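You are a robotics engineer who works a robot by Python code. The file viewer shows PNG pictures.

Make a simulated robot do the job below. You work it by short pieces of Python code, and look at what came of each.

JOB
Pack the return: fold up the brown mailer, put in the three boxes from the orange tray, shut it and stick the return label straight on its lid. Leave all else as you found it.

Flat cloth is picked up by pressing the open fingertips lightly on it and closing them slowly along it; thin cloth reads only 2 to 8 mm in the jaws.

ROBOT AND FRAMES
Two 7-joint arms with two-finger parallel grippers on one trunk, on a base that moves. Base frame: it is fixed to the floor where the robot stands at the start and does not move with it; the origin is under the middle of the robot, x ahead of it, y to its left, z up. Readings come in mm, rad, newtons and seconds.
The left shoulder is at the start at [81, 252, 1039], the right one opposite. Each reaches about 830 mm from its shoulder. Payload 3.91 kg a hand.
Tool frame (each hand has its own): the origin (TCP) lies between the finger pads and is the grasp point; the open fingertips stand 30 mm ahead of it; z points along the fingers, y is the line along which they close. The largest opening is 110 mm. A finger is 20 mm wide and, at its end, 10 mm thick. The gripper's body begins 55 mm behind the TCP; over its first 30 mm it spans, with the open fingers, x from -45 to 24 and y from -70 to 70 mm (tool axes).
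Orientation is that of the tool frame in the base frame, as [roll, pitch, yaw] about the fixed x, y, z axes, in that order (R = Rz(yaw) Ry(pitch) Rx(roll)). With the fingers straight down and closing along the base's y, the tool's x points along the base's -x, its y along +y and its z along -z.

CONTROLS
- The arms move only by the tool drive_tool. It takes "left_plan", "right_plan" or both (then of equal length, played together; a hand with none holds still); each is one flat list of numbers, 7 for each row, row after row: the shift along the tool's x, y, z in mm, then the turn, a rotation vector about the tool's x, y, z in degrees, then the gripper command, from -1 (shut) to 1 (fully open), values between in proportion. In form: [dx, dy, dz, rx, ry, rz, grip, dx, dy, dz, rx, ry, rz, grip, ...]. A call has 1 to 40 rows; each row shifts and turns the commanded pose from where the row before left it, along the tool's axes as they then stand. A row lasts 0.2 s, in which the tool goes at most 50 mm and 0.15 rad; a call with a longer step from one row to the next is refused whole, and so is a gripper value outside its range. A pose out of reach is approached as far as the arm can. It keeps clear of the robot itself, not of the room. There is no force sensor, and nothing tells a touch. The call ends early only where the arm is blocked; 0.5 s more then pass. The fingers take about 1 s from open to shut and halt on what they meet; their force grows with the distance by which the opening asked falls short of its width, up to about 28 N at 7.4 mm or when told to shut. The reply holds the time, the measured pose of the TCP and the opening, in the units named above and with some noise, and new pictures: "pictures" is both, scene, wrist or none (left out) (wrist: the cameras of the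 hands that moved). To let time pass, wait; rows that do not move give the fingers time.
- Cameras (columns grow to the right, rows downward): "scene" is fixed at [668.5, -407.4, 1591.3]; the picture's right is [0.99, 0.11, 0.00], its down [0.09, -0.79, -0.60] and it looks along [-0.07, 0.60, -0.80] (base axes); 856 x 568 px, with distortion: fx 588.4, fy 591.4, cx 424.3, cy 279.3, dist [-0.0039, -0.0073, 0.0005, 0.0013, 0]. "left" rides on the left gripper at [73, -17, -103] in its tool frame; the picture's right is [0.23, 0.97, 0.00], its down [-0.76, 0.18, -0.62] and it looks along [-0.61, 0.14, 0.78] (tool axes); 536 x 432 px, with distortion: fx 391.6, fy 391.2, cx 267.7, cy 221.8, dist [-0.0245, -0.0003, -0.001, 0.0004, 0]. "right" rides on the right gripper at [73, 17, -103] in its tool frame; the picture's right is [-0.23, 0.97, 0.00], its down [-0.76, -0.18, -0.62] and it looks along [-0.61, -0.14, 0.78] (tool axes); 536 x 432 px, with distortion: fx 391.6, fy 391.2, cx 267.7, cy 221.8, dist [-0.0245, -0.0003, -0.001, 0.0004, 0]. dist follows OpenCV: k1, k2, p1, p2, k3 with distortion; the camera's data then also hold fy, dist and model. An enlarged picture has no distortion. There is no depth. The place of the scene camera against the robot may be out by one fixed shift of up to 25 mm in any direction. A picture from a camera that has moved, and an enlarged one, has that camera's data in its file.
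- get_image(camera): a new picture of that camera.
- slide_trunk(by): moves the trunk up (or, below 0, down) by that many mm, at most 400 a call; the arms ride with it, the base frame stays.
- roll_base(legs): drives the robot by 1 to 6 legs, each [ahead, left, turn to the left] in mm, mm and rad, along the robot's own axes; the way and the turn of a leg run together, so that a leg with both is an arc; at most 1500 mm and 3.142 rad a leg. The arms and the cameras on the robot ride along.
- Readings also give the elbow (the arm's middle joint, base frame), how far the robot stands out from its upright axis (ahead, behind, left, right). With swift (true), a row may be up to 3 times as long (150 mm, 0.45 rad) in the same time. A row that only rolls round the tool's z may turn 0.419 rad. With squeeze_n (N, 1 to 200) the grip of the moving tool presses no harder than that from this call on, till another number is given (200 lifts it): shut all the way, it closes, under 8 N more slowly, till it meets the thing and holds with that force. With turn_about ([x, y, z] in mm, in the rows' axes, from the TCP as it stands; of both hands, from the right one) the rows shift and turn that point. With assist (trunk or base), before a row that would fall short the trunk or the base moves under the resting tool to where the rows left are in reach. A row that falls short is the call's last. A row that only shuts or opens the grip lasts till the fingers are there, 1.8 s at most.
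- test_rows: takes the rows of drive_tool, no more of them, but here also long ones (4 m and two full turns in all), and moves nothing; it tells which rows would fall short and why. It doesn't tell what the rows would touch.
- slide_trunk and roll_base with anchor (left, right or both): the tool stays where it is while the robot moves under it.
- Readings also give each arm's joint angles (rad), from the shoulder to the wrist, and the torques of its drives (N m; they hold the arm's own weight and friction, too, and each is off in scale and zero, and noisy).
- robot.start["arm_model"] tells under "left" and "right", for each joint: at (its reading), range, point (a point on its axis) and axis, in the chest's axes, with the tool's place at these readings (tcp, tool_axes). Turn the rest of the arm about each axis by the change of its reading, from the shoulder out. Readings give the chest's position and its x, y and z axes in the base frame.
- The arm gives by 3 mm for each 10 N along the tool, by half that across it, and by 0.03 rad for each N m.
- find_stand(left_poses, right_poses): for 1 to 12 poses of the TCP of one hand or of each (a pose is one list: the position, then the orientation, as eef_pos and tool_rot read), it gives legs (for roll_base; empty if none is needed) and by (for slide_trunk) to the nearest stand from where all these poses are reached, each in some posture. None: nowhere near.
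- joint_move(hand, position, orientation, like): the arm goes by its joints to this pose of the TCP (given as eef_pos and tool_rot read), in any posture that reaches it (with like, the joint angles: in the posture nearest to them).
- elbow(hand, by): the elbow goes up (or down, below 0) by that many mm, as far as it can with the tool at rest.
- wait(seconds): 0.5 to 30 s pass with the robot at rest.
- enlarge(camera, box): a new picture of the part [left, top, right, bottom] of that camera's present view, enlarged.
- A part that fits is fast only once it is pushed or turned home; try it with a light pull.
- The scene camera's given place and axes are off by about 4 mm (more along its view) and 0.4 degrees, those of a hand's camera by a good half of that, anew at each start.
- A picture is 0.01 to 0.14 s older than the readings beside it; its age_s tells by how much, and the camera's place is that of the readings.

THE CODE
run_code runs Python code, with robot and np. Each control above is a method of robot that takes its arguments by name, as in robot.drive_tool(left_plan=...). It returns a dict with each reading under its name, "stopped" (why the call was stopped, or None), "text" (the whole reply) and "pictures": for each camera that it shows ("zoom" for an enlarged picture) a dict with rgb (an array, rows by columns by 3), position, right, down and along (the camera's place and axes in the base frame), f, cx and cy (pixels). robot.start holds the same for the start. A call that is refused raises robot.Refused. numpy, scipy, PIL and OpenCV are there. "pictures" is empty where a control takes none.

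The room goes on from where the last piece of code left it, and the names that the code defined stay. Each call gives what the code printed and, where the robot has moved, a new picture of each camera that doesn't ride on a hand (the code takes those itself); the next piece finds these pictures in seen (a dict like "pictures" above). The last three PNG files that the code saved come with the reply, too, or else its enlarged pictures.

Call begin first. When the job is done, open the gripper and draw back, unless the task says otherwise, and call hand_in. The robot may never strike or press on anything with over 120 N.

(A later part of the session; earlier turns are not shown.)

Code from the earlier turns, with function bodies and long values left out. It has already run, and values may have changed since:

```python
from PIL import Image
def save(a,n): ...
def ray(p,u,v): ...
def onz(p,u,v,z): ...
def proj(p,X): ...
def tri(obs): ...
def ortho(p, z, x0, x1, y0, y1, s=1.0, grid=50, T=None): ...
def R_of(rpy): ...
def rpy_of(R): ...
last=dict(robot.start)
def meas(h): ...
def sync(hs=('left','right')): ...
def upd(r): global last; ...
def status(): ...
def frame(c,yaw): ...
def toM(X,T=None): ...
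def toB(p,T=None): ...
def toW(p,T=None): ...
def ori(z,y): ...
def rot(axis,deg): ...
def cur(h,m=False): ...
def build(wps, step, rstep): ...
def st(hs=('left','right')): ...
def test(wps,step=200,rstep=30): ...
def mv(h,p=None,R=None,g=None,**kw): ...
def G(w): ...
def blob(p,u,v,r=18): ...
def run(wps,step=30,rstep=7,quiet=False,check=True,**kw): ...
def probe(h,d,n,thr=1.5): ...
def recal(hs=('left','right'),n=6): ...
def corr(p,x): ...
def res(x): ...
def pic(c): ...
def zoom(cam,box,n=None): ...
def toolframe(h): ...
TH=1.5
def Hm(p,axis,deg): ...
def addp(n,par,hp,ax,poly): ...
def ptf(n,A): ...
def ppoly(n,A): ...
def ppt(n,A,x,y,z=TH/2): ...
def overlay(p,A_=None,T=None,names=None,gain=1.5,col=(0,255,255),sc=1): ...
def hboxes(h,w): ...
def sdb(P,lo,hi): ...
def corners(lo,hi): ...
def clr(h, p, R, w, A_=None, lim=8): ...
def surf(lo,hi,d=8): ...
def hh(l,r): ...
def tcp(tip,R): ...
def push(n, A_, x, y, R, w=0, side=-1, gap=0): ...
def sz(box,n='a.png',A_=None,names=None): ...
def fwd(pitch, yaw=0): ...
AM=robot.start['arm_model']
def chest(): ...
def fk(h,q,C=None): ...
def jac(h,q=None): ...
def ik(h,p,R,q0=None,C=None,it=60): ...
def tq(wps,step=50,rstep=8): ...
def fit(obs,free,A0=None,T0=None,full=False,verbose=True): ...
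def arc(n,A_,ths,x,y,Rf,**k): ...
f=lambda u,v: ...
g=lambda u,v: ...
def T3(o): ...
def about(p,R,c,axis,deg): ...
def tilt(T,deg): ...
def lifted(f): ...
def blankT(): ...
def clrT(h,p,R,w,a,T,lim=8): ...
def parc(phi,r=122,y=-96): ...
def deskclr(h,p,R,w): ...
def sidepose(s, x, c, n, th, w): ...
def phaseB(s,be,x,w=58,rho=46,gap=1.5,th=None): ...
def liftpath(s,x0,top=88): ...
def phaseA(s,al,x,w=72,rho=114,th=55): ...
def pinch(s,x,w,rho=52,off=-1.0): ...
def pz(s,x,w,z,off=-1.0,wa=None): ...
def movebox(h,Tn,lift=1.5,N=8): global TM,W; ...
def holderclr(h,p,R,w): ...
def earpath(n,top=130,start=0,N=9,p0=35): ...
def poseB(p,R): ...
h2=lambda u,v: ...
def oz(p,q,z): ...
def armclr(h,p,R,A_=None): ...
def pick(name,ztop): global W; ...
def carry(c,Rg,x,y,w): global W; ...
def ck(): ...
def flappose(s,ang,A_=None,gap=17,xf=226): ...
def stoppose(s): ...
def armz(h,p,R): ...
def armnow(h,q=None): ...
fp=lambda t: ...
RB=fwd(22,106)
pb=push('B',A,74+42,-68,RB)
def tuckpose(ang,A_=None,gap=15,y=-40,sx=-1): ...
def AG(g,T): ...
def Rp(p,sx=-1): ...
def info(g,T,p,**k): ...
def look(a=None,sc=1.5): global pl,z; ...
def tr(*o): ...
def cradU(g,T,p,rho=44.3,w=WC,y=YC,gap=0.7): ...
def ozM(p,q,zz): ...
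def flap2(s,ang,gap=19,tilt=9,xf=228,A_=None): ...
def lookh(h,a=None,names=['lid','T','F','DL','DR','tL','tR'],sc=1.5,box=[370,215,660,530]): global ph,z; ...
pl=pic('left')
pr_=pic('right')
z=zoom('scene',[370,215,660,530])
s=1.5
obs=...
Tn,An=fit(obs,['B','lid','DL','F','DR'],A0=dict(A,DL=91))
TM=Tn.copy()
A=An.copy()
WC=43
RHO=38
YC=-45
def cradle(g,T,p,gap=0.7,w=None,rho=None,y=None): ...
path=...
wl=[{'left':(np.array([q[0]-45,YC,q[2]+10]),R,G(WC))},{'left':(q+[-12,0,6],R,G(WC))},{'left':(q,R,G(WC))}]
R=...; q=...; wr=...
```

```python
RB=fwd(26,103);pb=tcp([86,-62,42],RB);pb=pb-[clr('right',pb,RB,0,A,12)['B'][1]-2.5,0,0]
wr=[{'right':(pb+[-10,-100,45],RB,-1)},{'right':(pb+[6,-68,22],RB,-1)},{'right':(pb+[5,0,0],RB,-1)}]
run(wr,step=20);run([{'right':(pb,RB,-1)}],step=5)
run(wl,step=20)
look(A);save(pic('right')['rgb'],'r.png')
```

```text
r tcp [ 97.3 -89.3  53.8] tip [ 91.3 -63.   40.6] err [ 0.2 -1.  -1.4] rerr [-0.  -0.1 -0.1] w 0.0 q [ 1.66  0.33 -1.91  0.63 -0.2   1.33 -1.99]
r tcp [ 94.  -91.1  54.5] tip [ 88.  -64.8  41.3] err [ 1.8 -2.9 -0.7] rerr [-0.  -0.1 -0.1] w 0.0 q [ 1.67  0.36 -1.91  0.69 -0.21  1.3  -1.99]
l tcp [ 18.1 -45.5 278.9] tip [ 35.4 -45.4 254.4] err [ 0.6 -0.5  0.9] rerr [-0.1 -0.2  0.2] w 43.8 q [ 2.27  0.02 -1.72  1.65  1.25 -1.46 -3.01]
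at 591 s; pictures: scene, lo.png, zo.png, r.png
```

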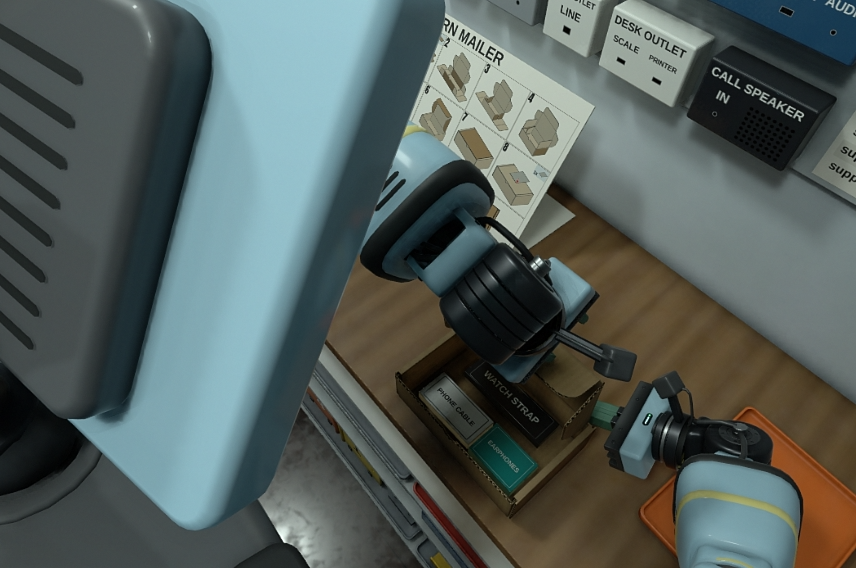

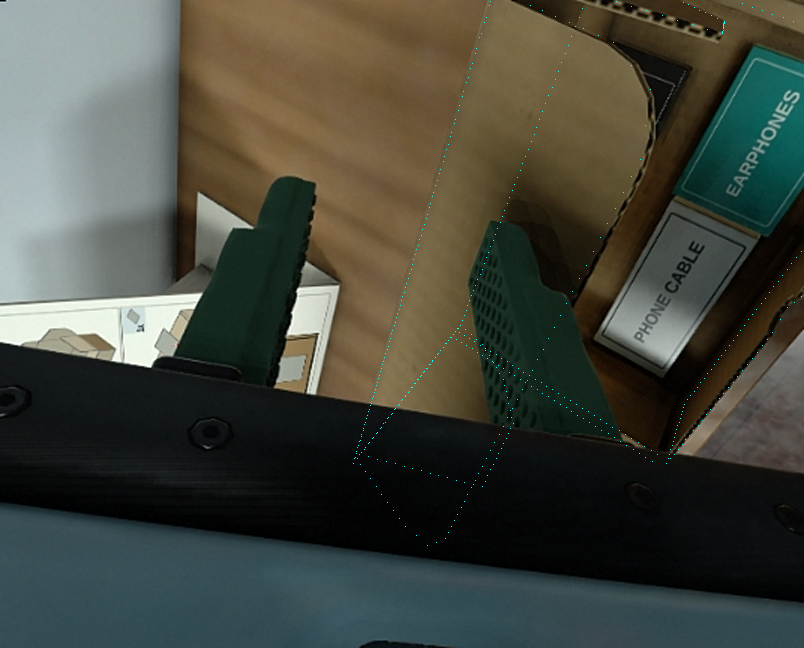

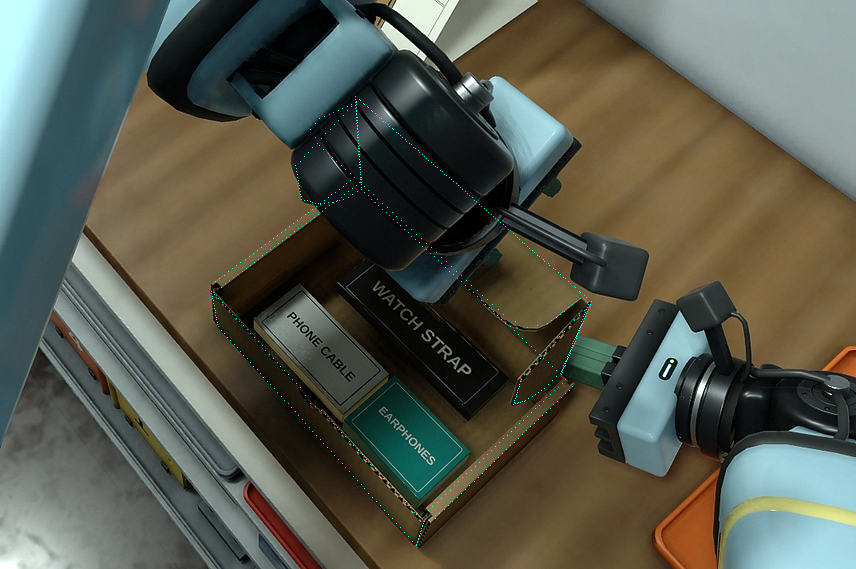

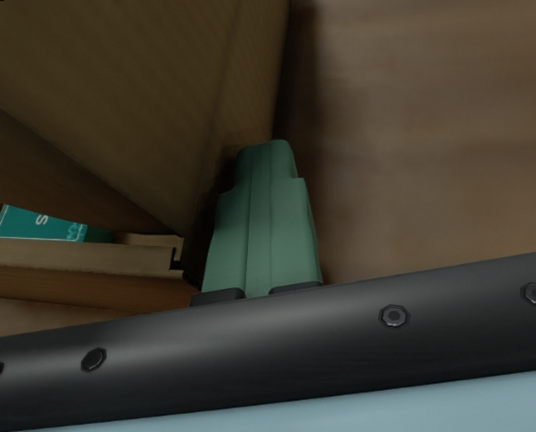

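```python
def pressL(g,p,sig=21,w=None,y=None,gap=0.7):
    w=WC if w is None else w;y=YC if y is None else y
    a=AG(g,90);R=Rp(p);P=ppt('lid',a,284.5-sig,y,-gap);return tcp(P+w/2*R[:,1],R),R
fin=[(20,44),(19.5,50),(19,57),(18,64),(14,66),(10,66),(5,66),(0,66),(-1.5,66)]
for g,p in fin:
    q,R=pressL(g,p);print(g,p,q.round(1),'lower inner',(q+30*R[:,2]+WC/2*R[:,1])[[0,2]].round(1),clr('left',q,R,WC,AG(g,88),12))
print(tq([{'left':(*cradle(*s_),G(WC))} for s_ in path]+[{'left':(*pressL(*s_),G(WC))} for s_ in fin]))
qq=None
for s_ in [cradle(*path[0]),cradle(*path[5]),cradle(*path[-1]),pressL(18,64),pressL(0,66)]:
    qq=ik('left',*s_,q0=qq)[0];print(qq.round(2))
```

```text
20 44 [-78.1 -45.  117. ] lower inner [-71.4  80.7] {'F': ('tip+', 6.0), 'lid': ('tip-', 2.1), 'T': ('tip+', -3.6)}
19.5 50 [-77.7 -45.  119.8] lower inner [-74.9  83. ] {'F': ('tip+', 10.2), 'lid': ('tip-', 2.1), 'T': ('tip+', -0.2)}
19 57 [-76.7 -45.  123.1] lower inner [-78.3  86.2] {'lid': ('tip-', 2.1), 'T': ('tip+', 4.4)}
18 64 [-75.5 -45.  125.2] lower inner [-81.6  88.8] {'lid': ('tip-', 2.1), 'T': ('tip+', 9.0)}
14 66 [-77.3 -45.  118.2] lower inner [-84.7  82. ] {'lid': ('tip-', 2.1)}
10 66 [-79.1 -45.  109.9] lower inner [-86.6  73.8] {'F': ('tip+', 10.7), 'lid': ('tip-', 2.0)}
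5 66 [-80.6 -45.   99.4] lower inner [-88.1  63.3] {'F': ('tip+', 10.2), 'lid': ('tip-', 2.0)}
0 66 [-81.2 -45.   88.8] lower inner [-88.7  52.7] {'F': ('tip+', 11.6), 'lid': ('tip-', 1.9)}
-1.5 66 [-81.2 -45.   85.7] lower inner [-88.7  49.5] {'F': ('tip+', 11.7), 'lid': ('tip-', 1.9)}
every row is in reach
[ 2.26  0.02 -1.73  1.67  1.24 -1.46 -2.99]
[ 2.2  -0.01 -1.8   1.84  1.16 -1.48 -2.77]
[ 2.07 -0.2  -2.09  1.91  0.79 -1.59 -2.37]
[ 2.08 -0.06 -1.92  1.83  1.16 -1.37 -2.69]
[ 2.01 -0.07 -1.97  1.8   1.12 -1.33 -2.68]
at 591 s; pictures: scene
```

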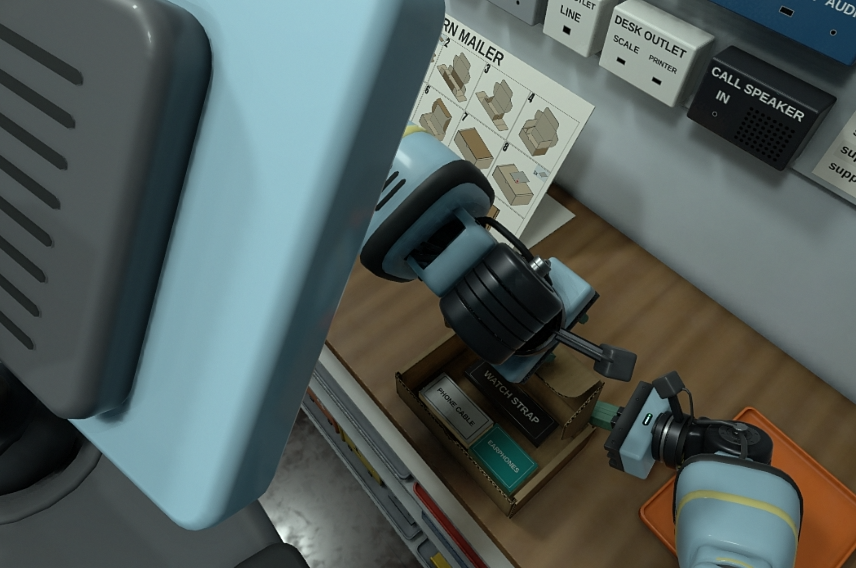

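```python
run([{'left':(*cradle(*s_),G(WC))} for s_ in path[:5]+[(60,81,55)]],step=6)
look(AG(60,81));save(np.clip(zoom('right',[0,130,260,330])['rgb']*2.2,0,255).astype(np.uint8),'r.png')
```

```text
l tcp [-34.1 -45.7 221.2] tip [-16.8 -45.6 196.7] err [ 1.8 -0.7  2.3] rerr [ 0.  -0.2  0.1] w 43.3 q [ 2.2  -0.01 -1.8   1.82  1.17 -1.48 -2.79]
at 595 s; pictures: scene, lo.png, zo.png, r.png
```

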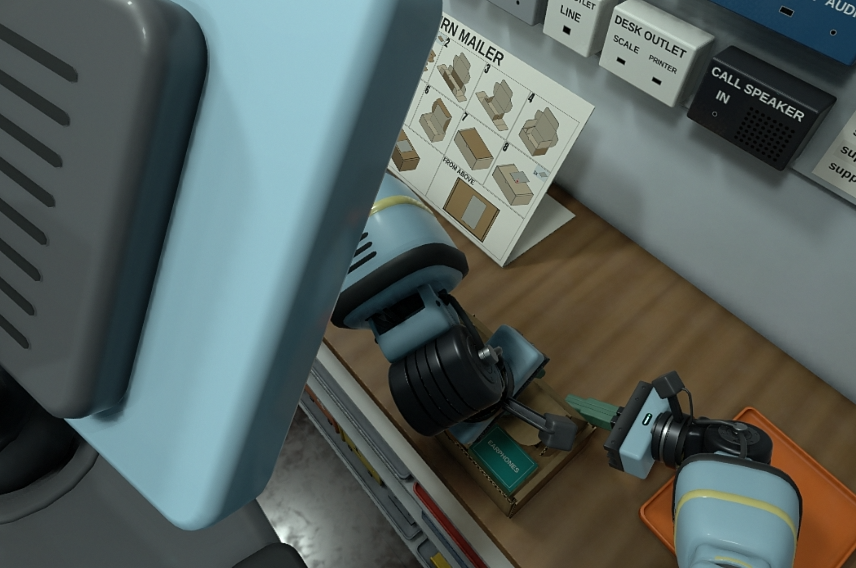

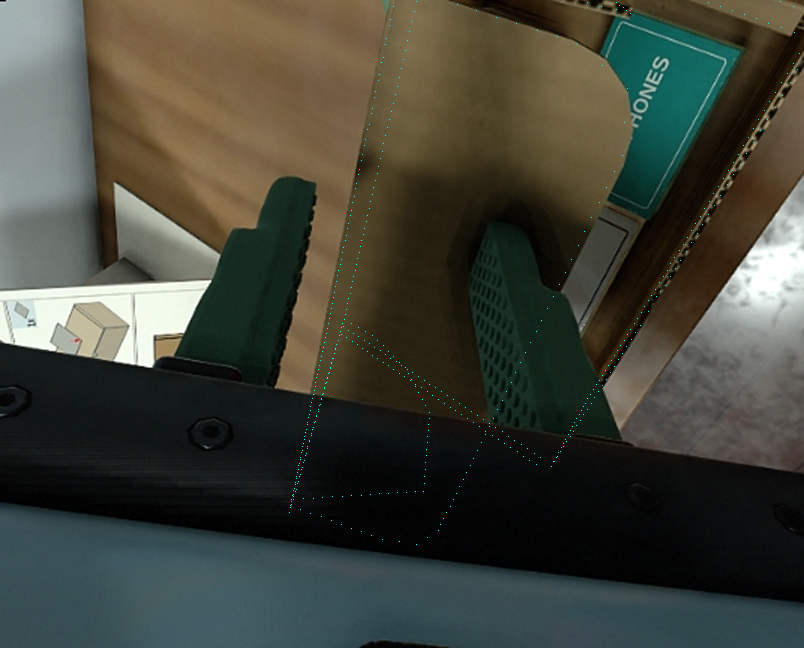

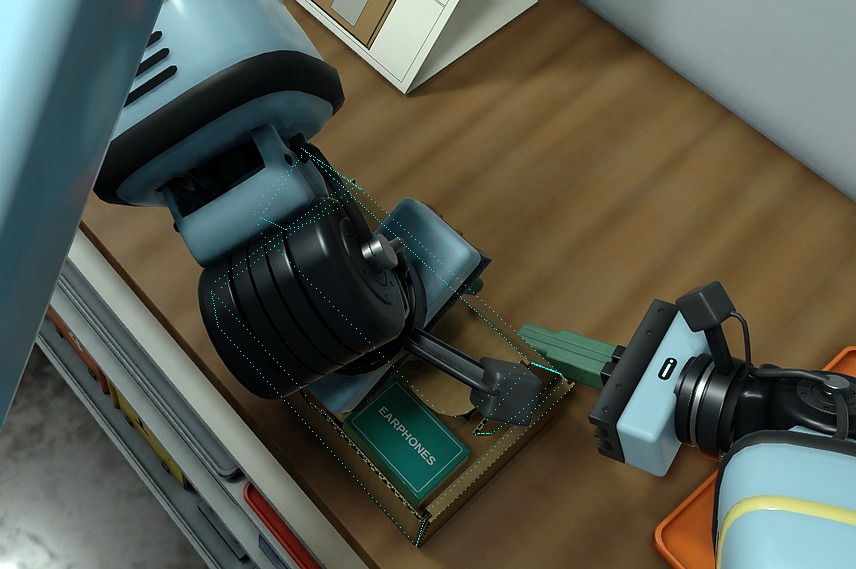

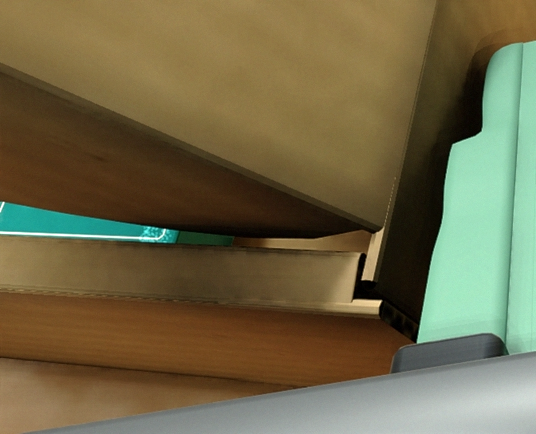

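```python
run([{'left':(*cradle(*s_),G(WC))} for s_ in [(55,81,55),(51,81,55),(45,83,53)]],step=6)
look(AG(45,83));save(np.clip(pic('right')['rgb']*2.2,0,255).astype(np.uint8),'r.png')
```

```text
l tcp [-60.3 -45.  184.6] tip [-42.4 -44.9 160.6] err [0.  0.  0.5] rerr [0.1 0.2 0.2] w 43.6 q [ 2.16 -0.05 -1.86  1.89  1.08 -1.5  -2.66]
at 597 s; pictures: scene, lo.png, zo.png, r.png
```

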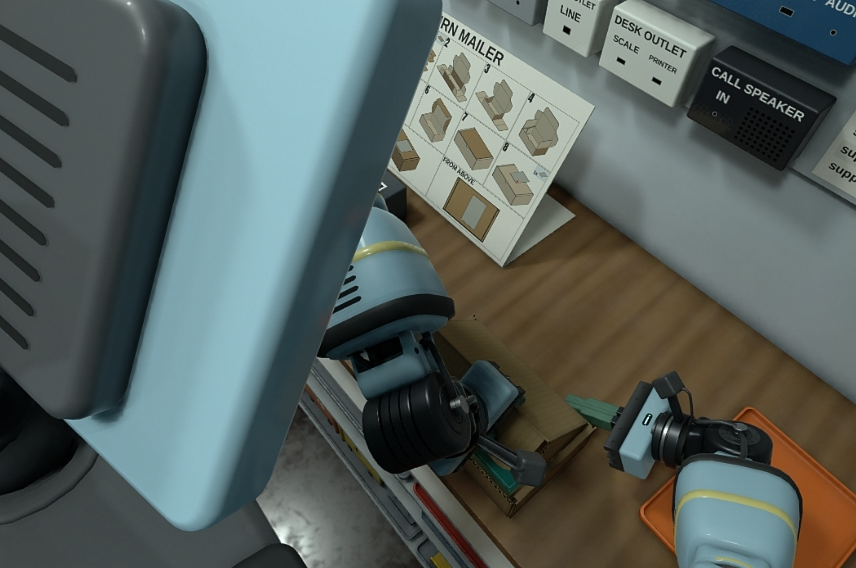

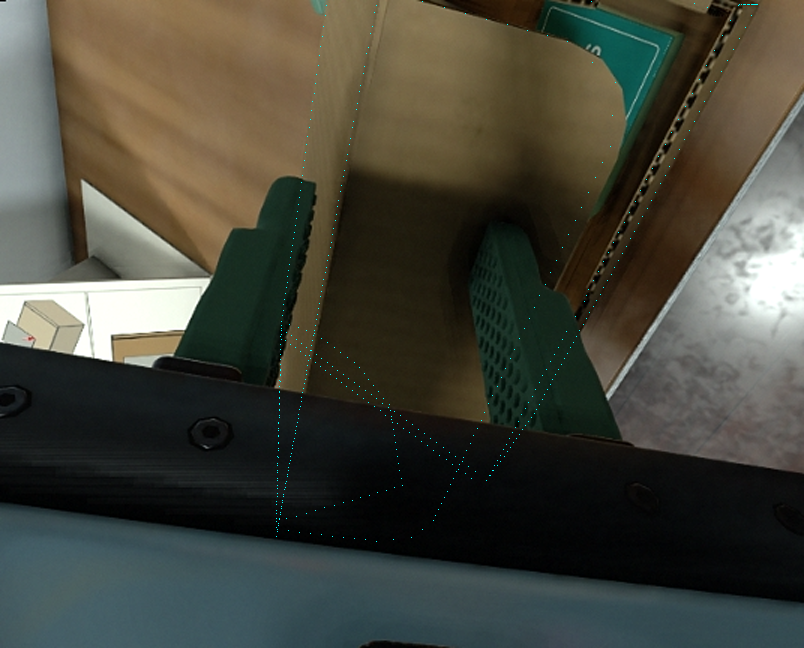

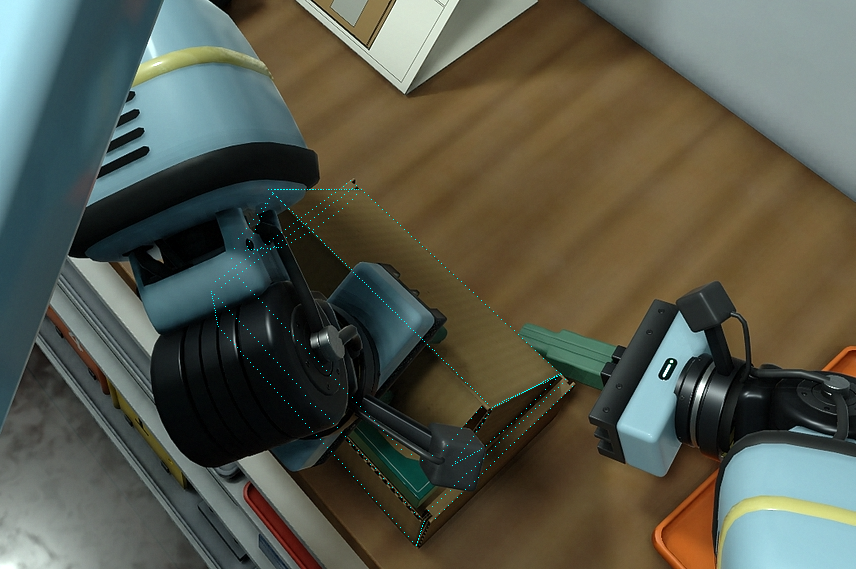

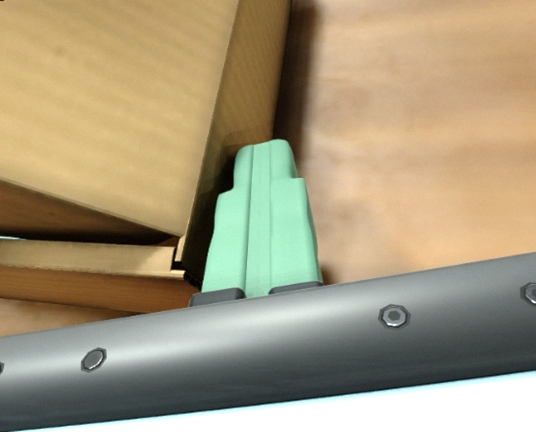

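```python
run([{'left':(*cradle(*s_),G(WC))} for s_ in [(40,88,51),(36,94,49),(32,98,47),(29,100,46)]],step=5)
look(AG(29,100))
z2=zoom('scene',[460,420,580,530]);save(np.asarray(overlay(z2,AG(29,100),TM,names=['lid','T','F','tR'],gain=2.3)),'z2.png')
```

```text
l tcp [-71.1 -46.4 140.6] tip [-50.2 -46.5 119.1] err [ 0.5 -1.4  1.7] rerr [ 0.  -0.2 -0.3] w 43.5 q [ 2.1  -0.13 -1.99  1.92  0.89 -1.54 -2.49]
at 600 s; pictures: scene, lo.png, zo.png, z2.png
```

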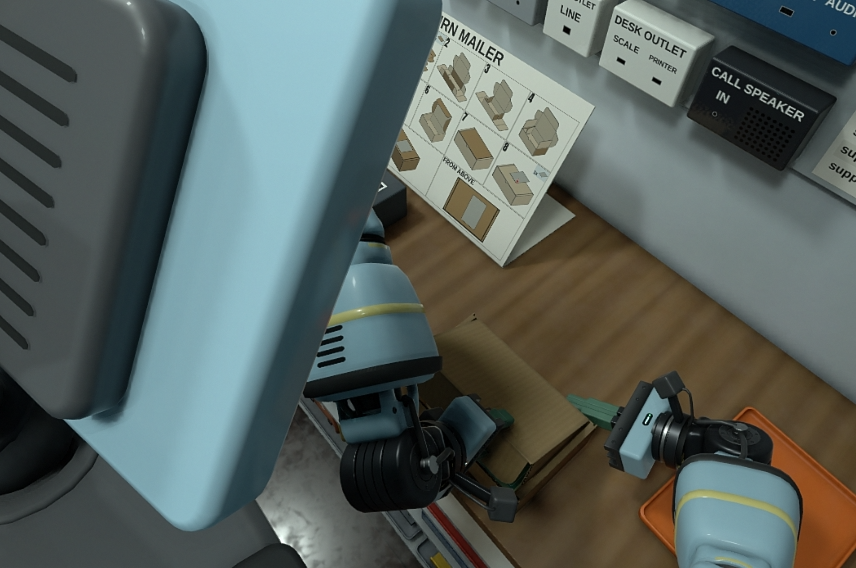

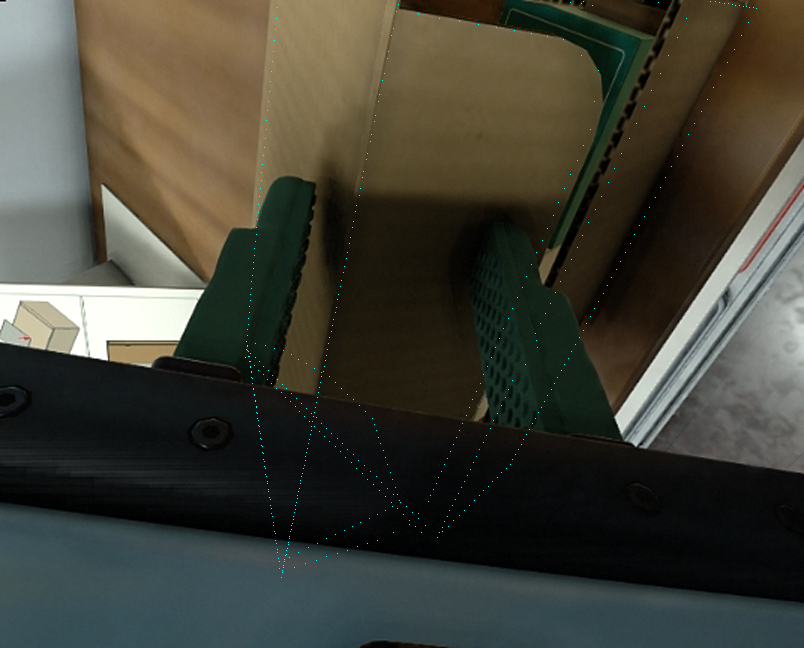

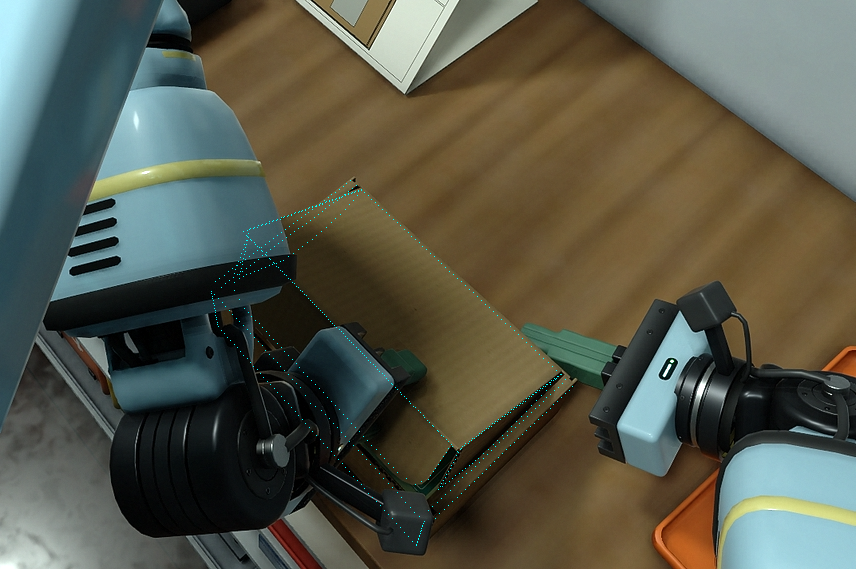

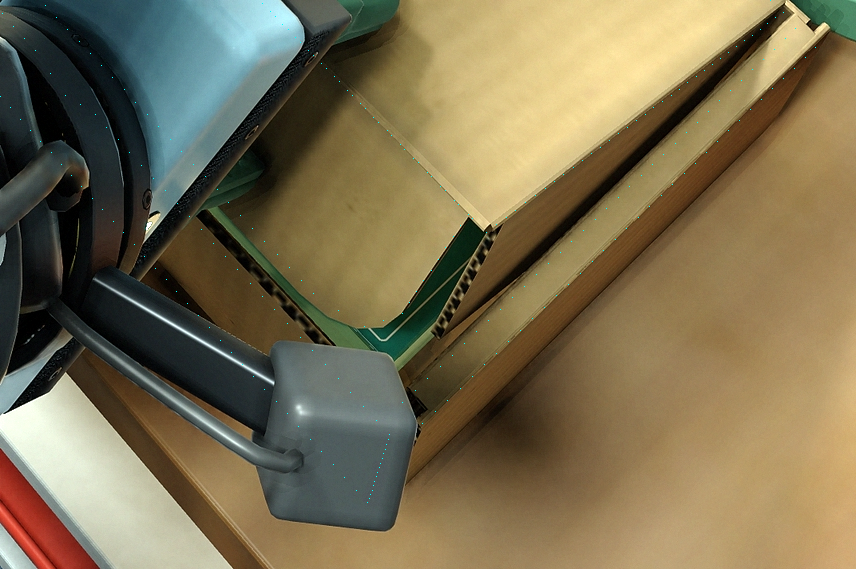

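```python
run([{'left':(*cradle(*s_),G(WC))} for s_ in [(28,102.5,45),(25.5,103,44)]],step=4)
a=AG(25.5,103);print(ppt('T',a,346.5,0,0))
zl=zoom('left',[290,0,500,170]);save(np.clip(zl['rgb']*2.,0,255).astype(np.uint8),'l.png')
z2=zoom('scene',[460,440,560,530]);save(np.asarray(overlay(z2,a,TM,names=['lid','T','F','tR'],gain=2.3)),'z2.png')
```

```text
l tcp [-73. -45. 131.] tip [-51.4 -45.  110.2] err [-0.2 -0.   1.4] rerr [-0.2  0.   0.1] w 43.5 q [ 2.08 -0.15 -2.02  1.91  0.85 -1.56 -2.46]
[-70.643   0.     69.704]
at 601 s; pictures: scene, l.png, z2.png
```

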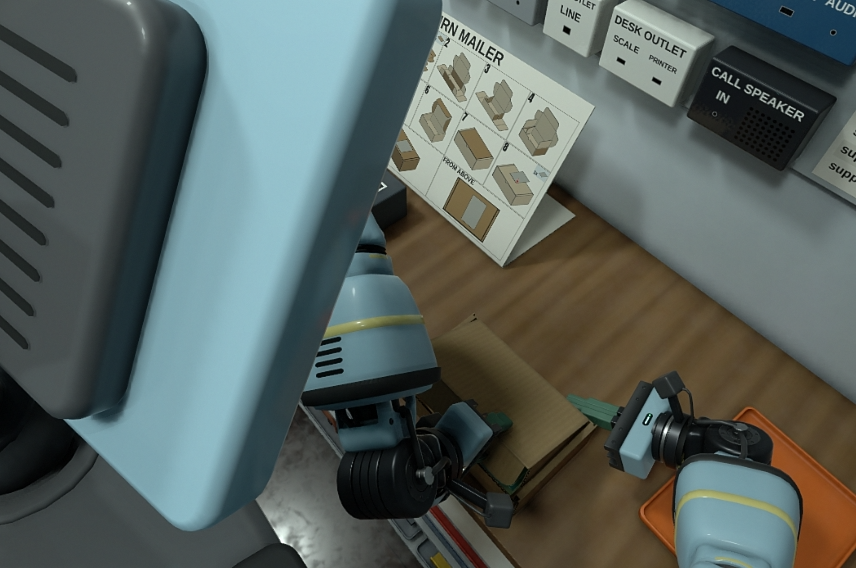

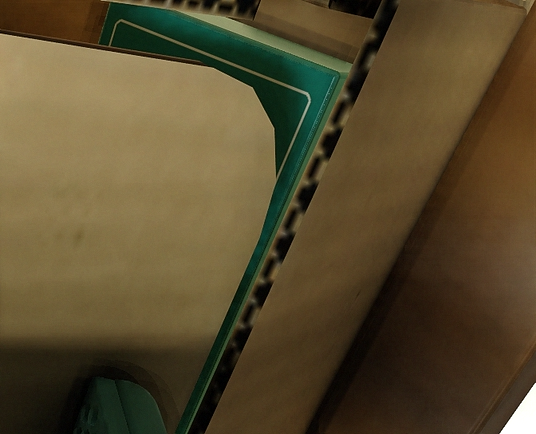

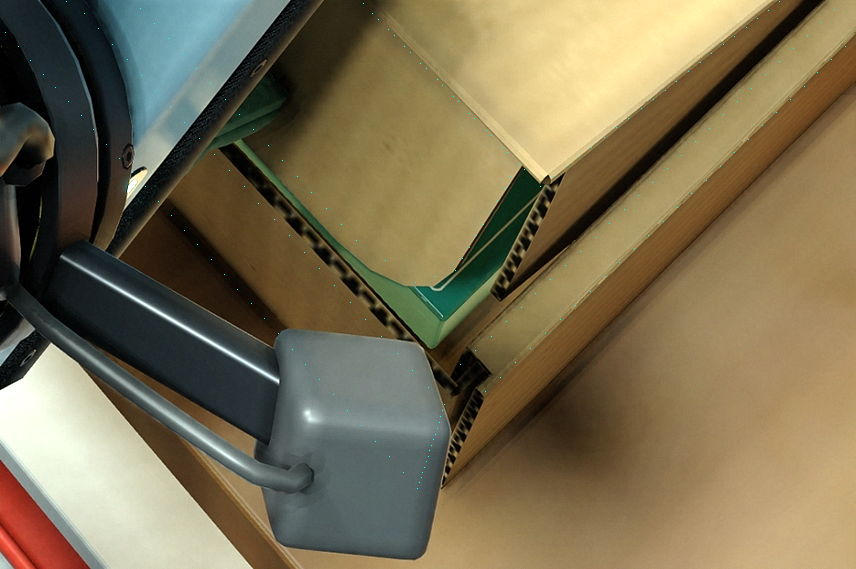

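```python
run([{'left':(*cradle(*s_),G(WC))} for s_ in [(24.5,104,43.5),(22.5,103.5,42),(20,102,40)]],step=3)
a=AG(20,102);print(ppt('T',a,346.5,0,0))
pl=pic('left');save(np.asarray(overlay(pl,a,TM,names=['lid','T','F'],sc=1.5,gain=2)),'l.png')
z2=zoom('scene',[460,440,560,530]);save(np.asarray(overlay(z2,a,TM,names=['lid','T','F','tR'],gain=2.3)),'z2.png')
```

```text
l tcp [-76.9 -44.5 115.4] tip [-53.9 -44.6  96.1] err [ 0.8  0.5 -0.4] rerr [-0.1 -0.1 -0.2] w 43.5 q [ 2.06 -0.19 -2.08  1.91  0.78 -1.6  -2.39]
[-71.151   0.     56.17 ]
at 602 s; pictures: scene, l.png, z2.png
```

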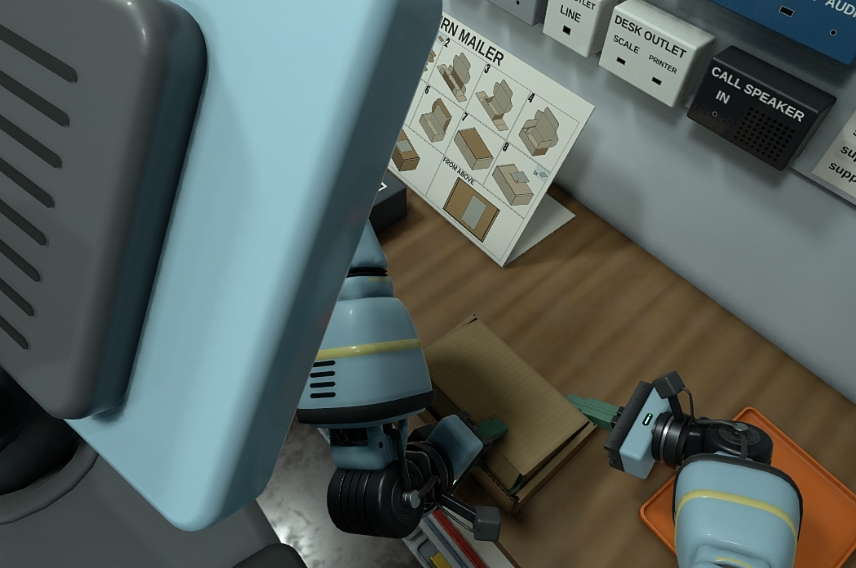

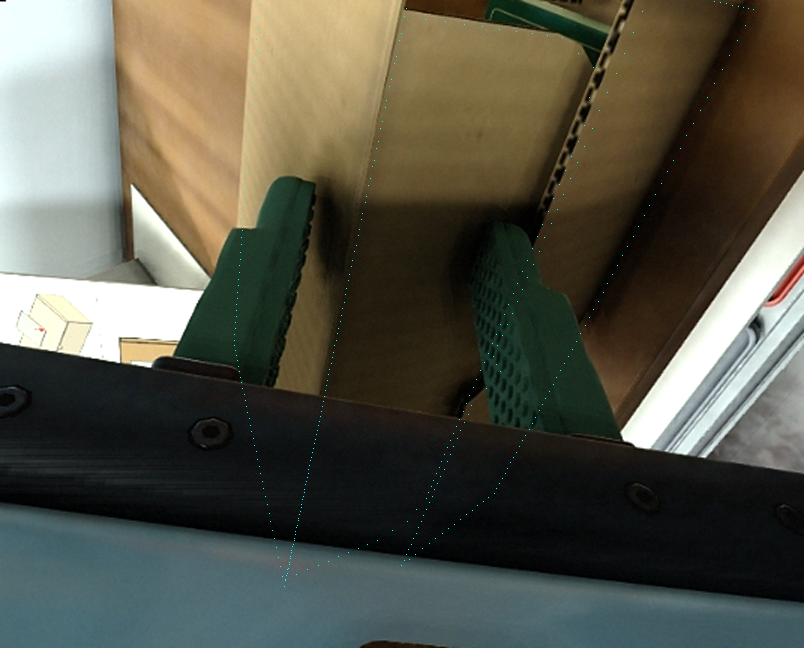

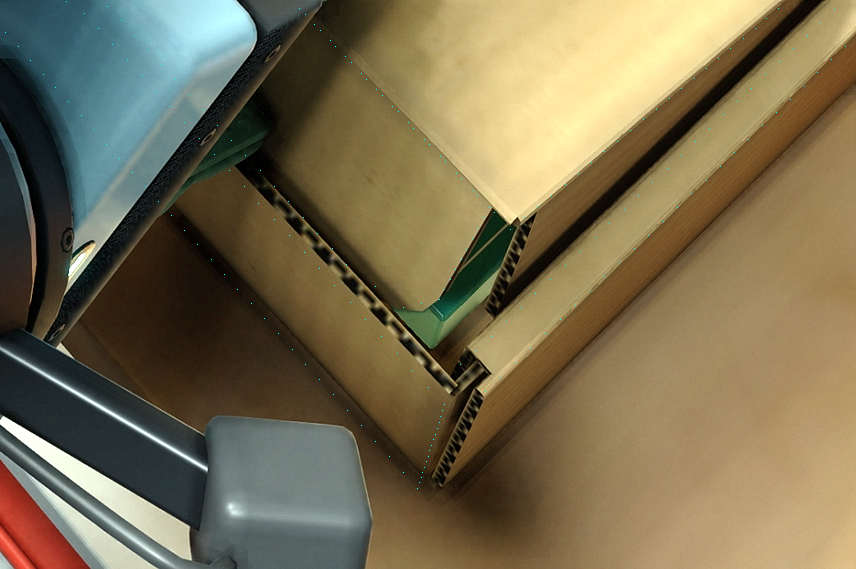

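```python
fin=[(19.3,43),(18.7,47),(18,53),(17.3,60),(16,65),(13,66),(10,66)]
run([{'left':(*pressL(*s_),G(WC))} for s_ in fin],step=4,rstep=4)
a=AG(10,90)
pl=pic('left');save(np.asarray(overlay(pl,a,TM,names=['lid','T','F'],sc=1.5,gain=2)),'l.png')
z2=zoom('scene',[460,410,600,530]);save(np.asarray(overlay(z2,a,TM,names=['lid','T','F','tR'],gain=2.3)),'z2.png')
```

```text
l tcp [-77.3 -44.9 110.6] tip [-65.  -44.9  83.3] err [1.8 0.1 0.7] rerr [-0.2 -0.3  0.3] w 43.5 q [ 2.01 -0.05 -1.91  1.81  1.13 -1.38 -2.71]
at 605 s; pictures: scene, l.png, z2.png
```

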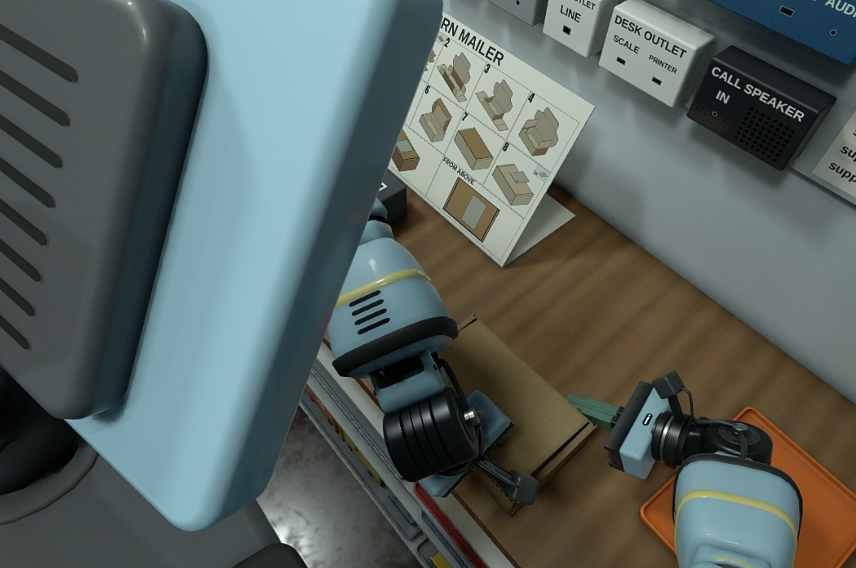

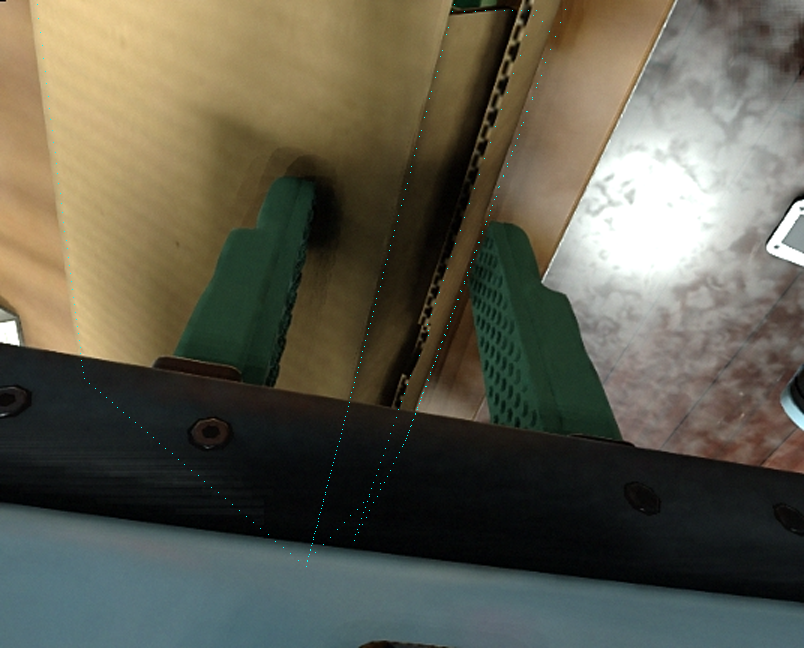

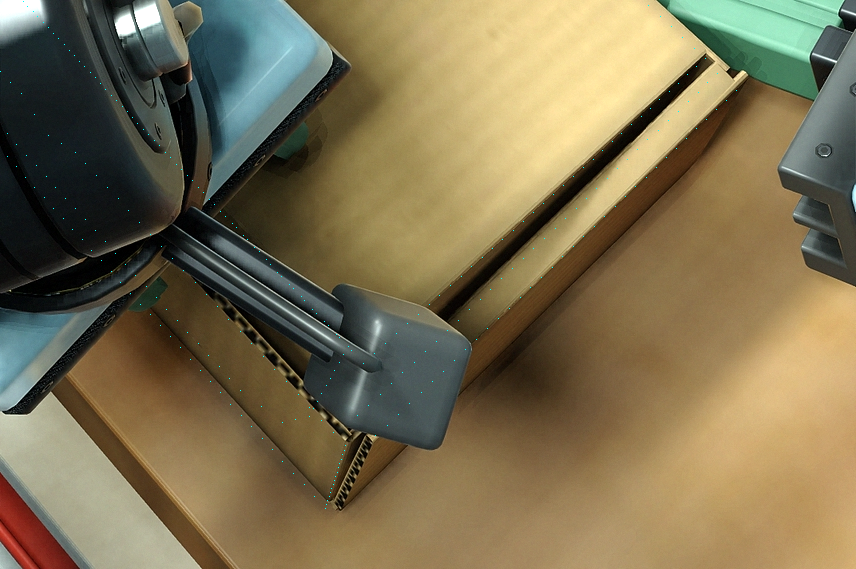

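```python
run([{'left':(*pressL(*s_),G(WC))} for s_ in [(6,66),(3,66),(0,66)]],step=4,rstep=4)
a=AG(0,90)
pl=pic('left');save(np.asarray(overlay(pl,a,TM,names=['lid','F'],sc=1.5,gain=2)),'l.png')
z2=zoom('scene',[460,410,600,530]);save(np.asarray(overlay(z2,a,TM,names=['lid','F','tR'],gain=2.3)),'z2.png')
print(last['left_joint torques'] if 'left_joint torques' in last else [k for k in last])
```

```text
l tcp [-79.8 -45.7  90.5] tip [-67.5 -45.7  63.2] err [ 1.4 -0.7  1.7] rerr [-0.2 -0.3  0.3] w 43.5 q [ 1.98 -0.06 -1.94  1.79  1.09 -1.36 -2.7 ]
[13.67, -0.58, 6.91, -0.76, -0.36, 0.01, 0.02]
at 607 s; pictures: scene, l.png, z2.png
```

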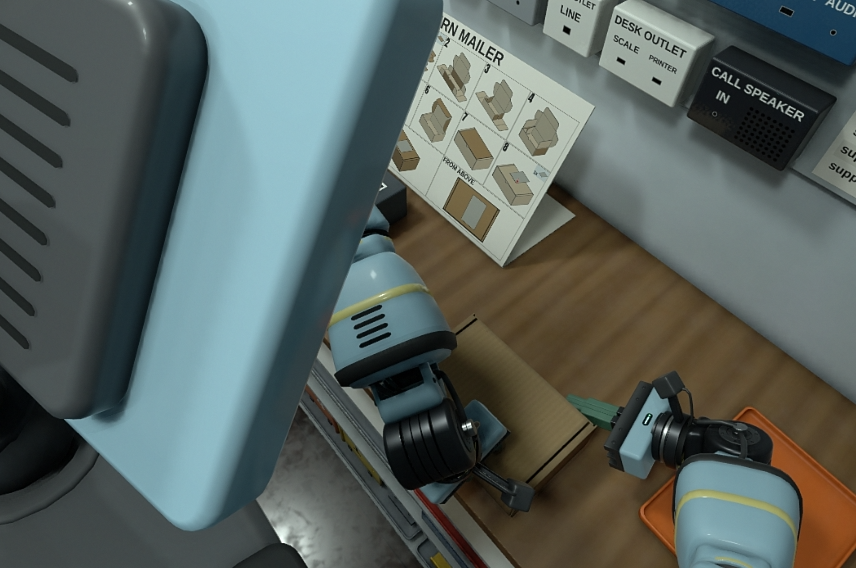

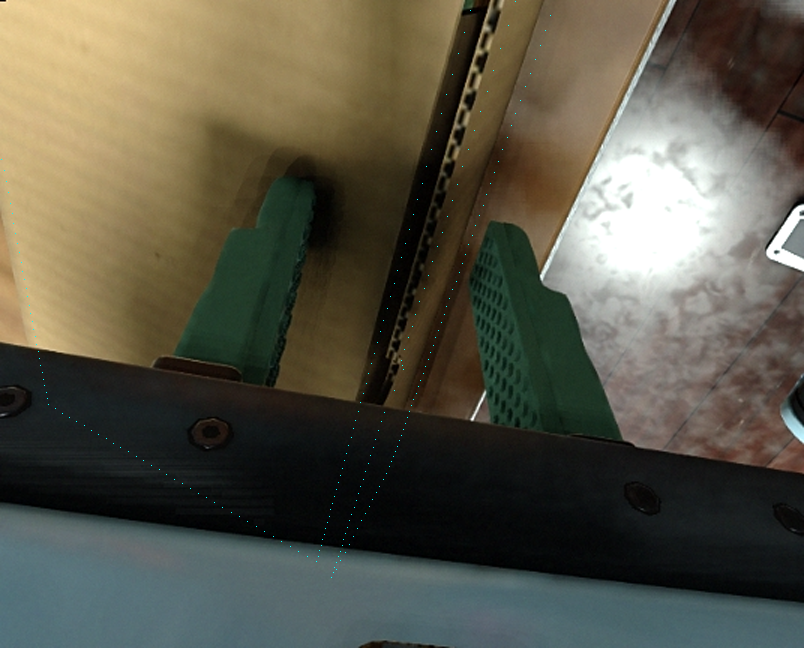

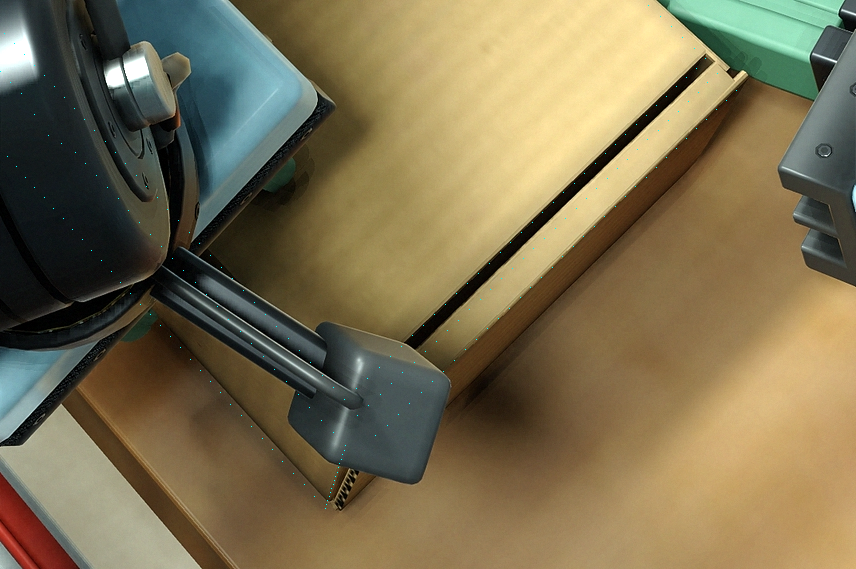

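```python
def tqs(): print('   torq',last['left_joint torques'])
for g in (-1.2,-2.4):
    run([{'left':(*pressL(g,66),G(WC))}],step=2);tqs()
upd(robot.wait(seconds=2))
z2=zoom('scene',[460,410,600,530]);save(np.clip(z2['rgb']*2.3,0,255).astype(np.uint8),'z1.png')
q,R=pressL(0,66)
run([{'left':(q,R,G(WC))},{'left':(q+[0,0,6],R,G(WC))},{'left':(q+[0,0,14],R,G(WC))}],step=2);tqs()
a=AG(0,90)
pl=pic('left');save(np.asarray(overlay(pl,a,TM,names=['lid','F'],sc=1.5,gain=2)),'l.png')
z2=zoom('scene',[460,410,600,530]);save(np.asarray(overlay(z2,a,TM,names=['lid','F','tR'],gain=2.3)),'z2.png')
```

```text
l tcp [-78.9 -44.3  87.1] tip [-66.6 -44.3  59.8] err [2.3 0.7 0.8] rerr [-0.2 -0.3  0.3] w 43.5 q [ 1.97 -0.06 -1.95  1.79  1.09 -1.36 -2.7 ]
   torq [13.8, -0.58, 7.19, -0.14, -0.2, 0.0, 0.01]
l tcp [-79.8 -45.3  83.4] tip [-67.5 -45.3  56.1] err [ 1.4 -0.3 -0.3] rerr [-0.2 -0.3  0.3] w 43.5 q [ 1.97 -0.06 -1.95  1.78  1.08 -1.36 -2.7 ]
   torq [13.76, -0.37, 7.36, -0.39, -0.28, -0.06, -0.03]
l tcp [-78.9 -44.7 103.2] tip [-66.6 -44.7  75.8] err [2.3 0.3 0.4] rerr [-0.2 -0.2  0.1] w 43.6 q [ 2.   -0.05 -1.92  1.81  1.12 -1.38 -2.71]
   torq [14.58, 0.79, 8.05, 0.05, -0.31, -0.1, 0.01]
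at 613 s; pictures: scene, z1.png, l.png, z2.png
```

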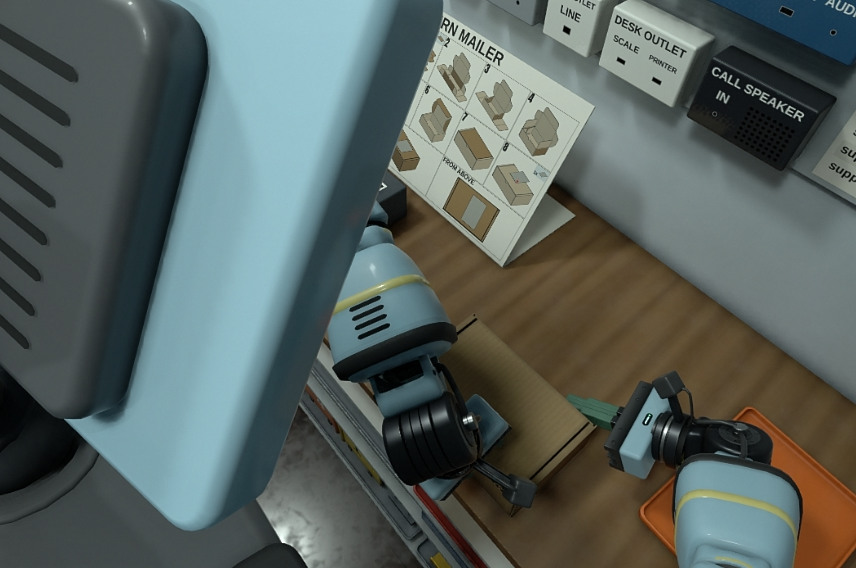

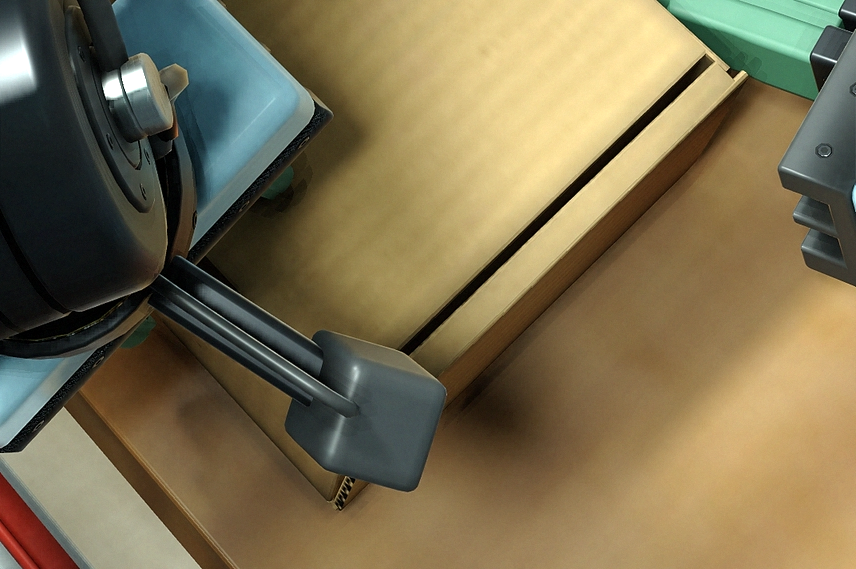

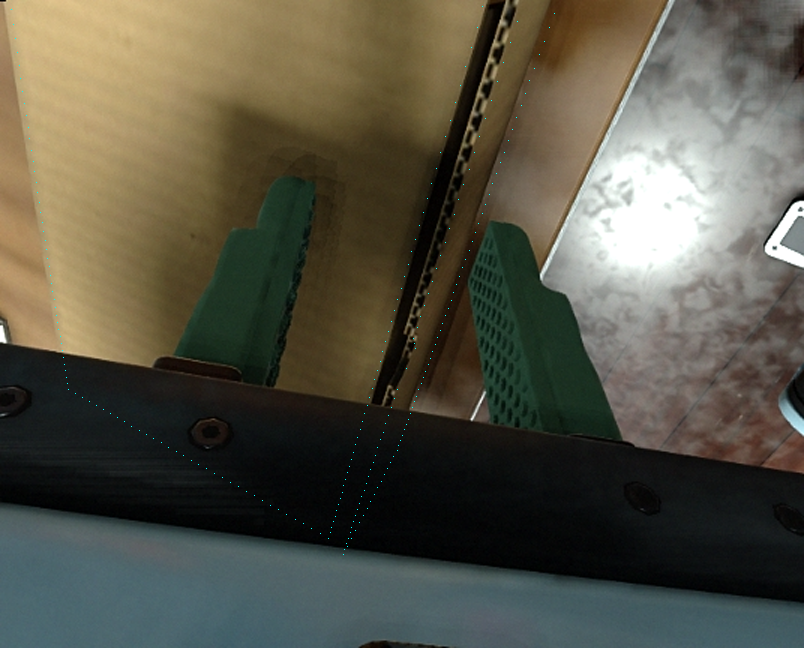

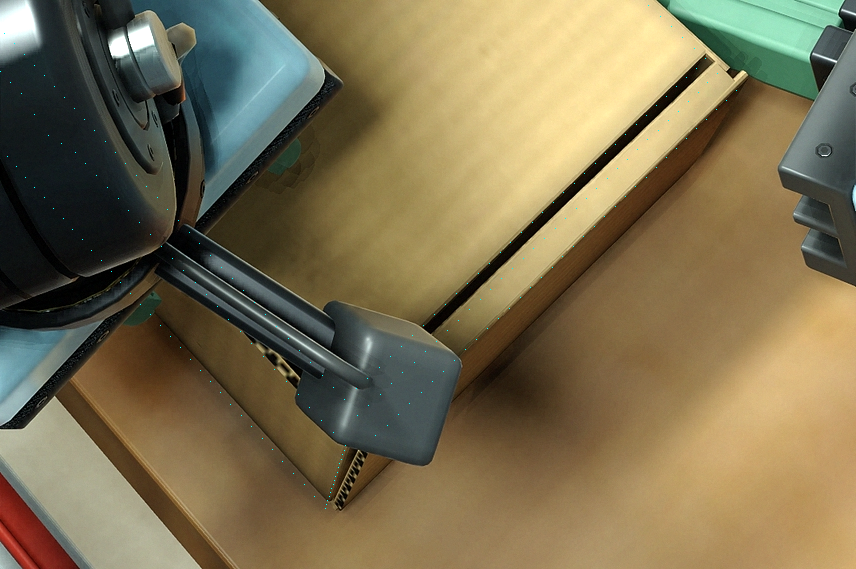

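```python
p0,R0=cur('left');pr,Rr=cur('right')
run([{'left':(p0+[-10,0,50],R0,G(WC))},{'left':(np.array([-90,170,200.]),Rp(55),G(WC))}])
run([{'right':(pr+[4,0,0],Rr,-1)},{'right':(pr+[5,-68,22],Rr,-1)},{'right':(np.array([-10,-215,100.]),fwd(5,90),G(100))}],step=20)
pr_=pic('right');save(np.asarray(Image.fromarray(np.clip(pr_['rgb']*1.5,0,255).astype(np.uint8)).resize((804,648))),'r.png')
za=zoom('scene',[385,305,625,525]);
upd(robot.wait(seconds=10))
z=zoom('scene',[385,305,625,525]);save(np.clip(z['rgb']*1.8,0,255).astype(np.uint8),'z.png')
save(np.clip(np.abs(z['rgb'].astype(int)-za['rgb'])*4,0,255).astype(np.uint8),'d.png')
```

```text
l tcp [-89.4 170.7 198.7] tip [-72.1 170.7 174.2] err [ 0.6  0.7 -1.3] rerr [ 0.1 -0.2 -0.1] w 43.6 q [ 2.29  0.62 -1.98  2.5   0.97 -1.45 -2.71]
r tcp [  -9.9 -215.5  100.2] tip [  -9.8 -185.6   97.7] err [ 0.1 -0.5  0.2] rerr [ 0.3  0.  -0.3] w 100.4 q [ 1.56  0.97 -1.8   1.34  0.05  1.19 -2.17]
at 628 s; pictures: scene, r.png, z.png, d.png
```

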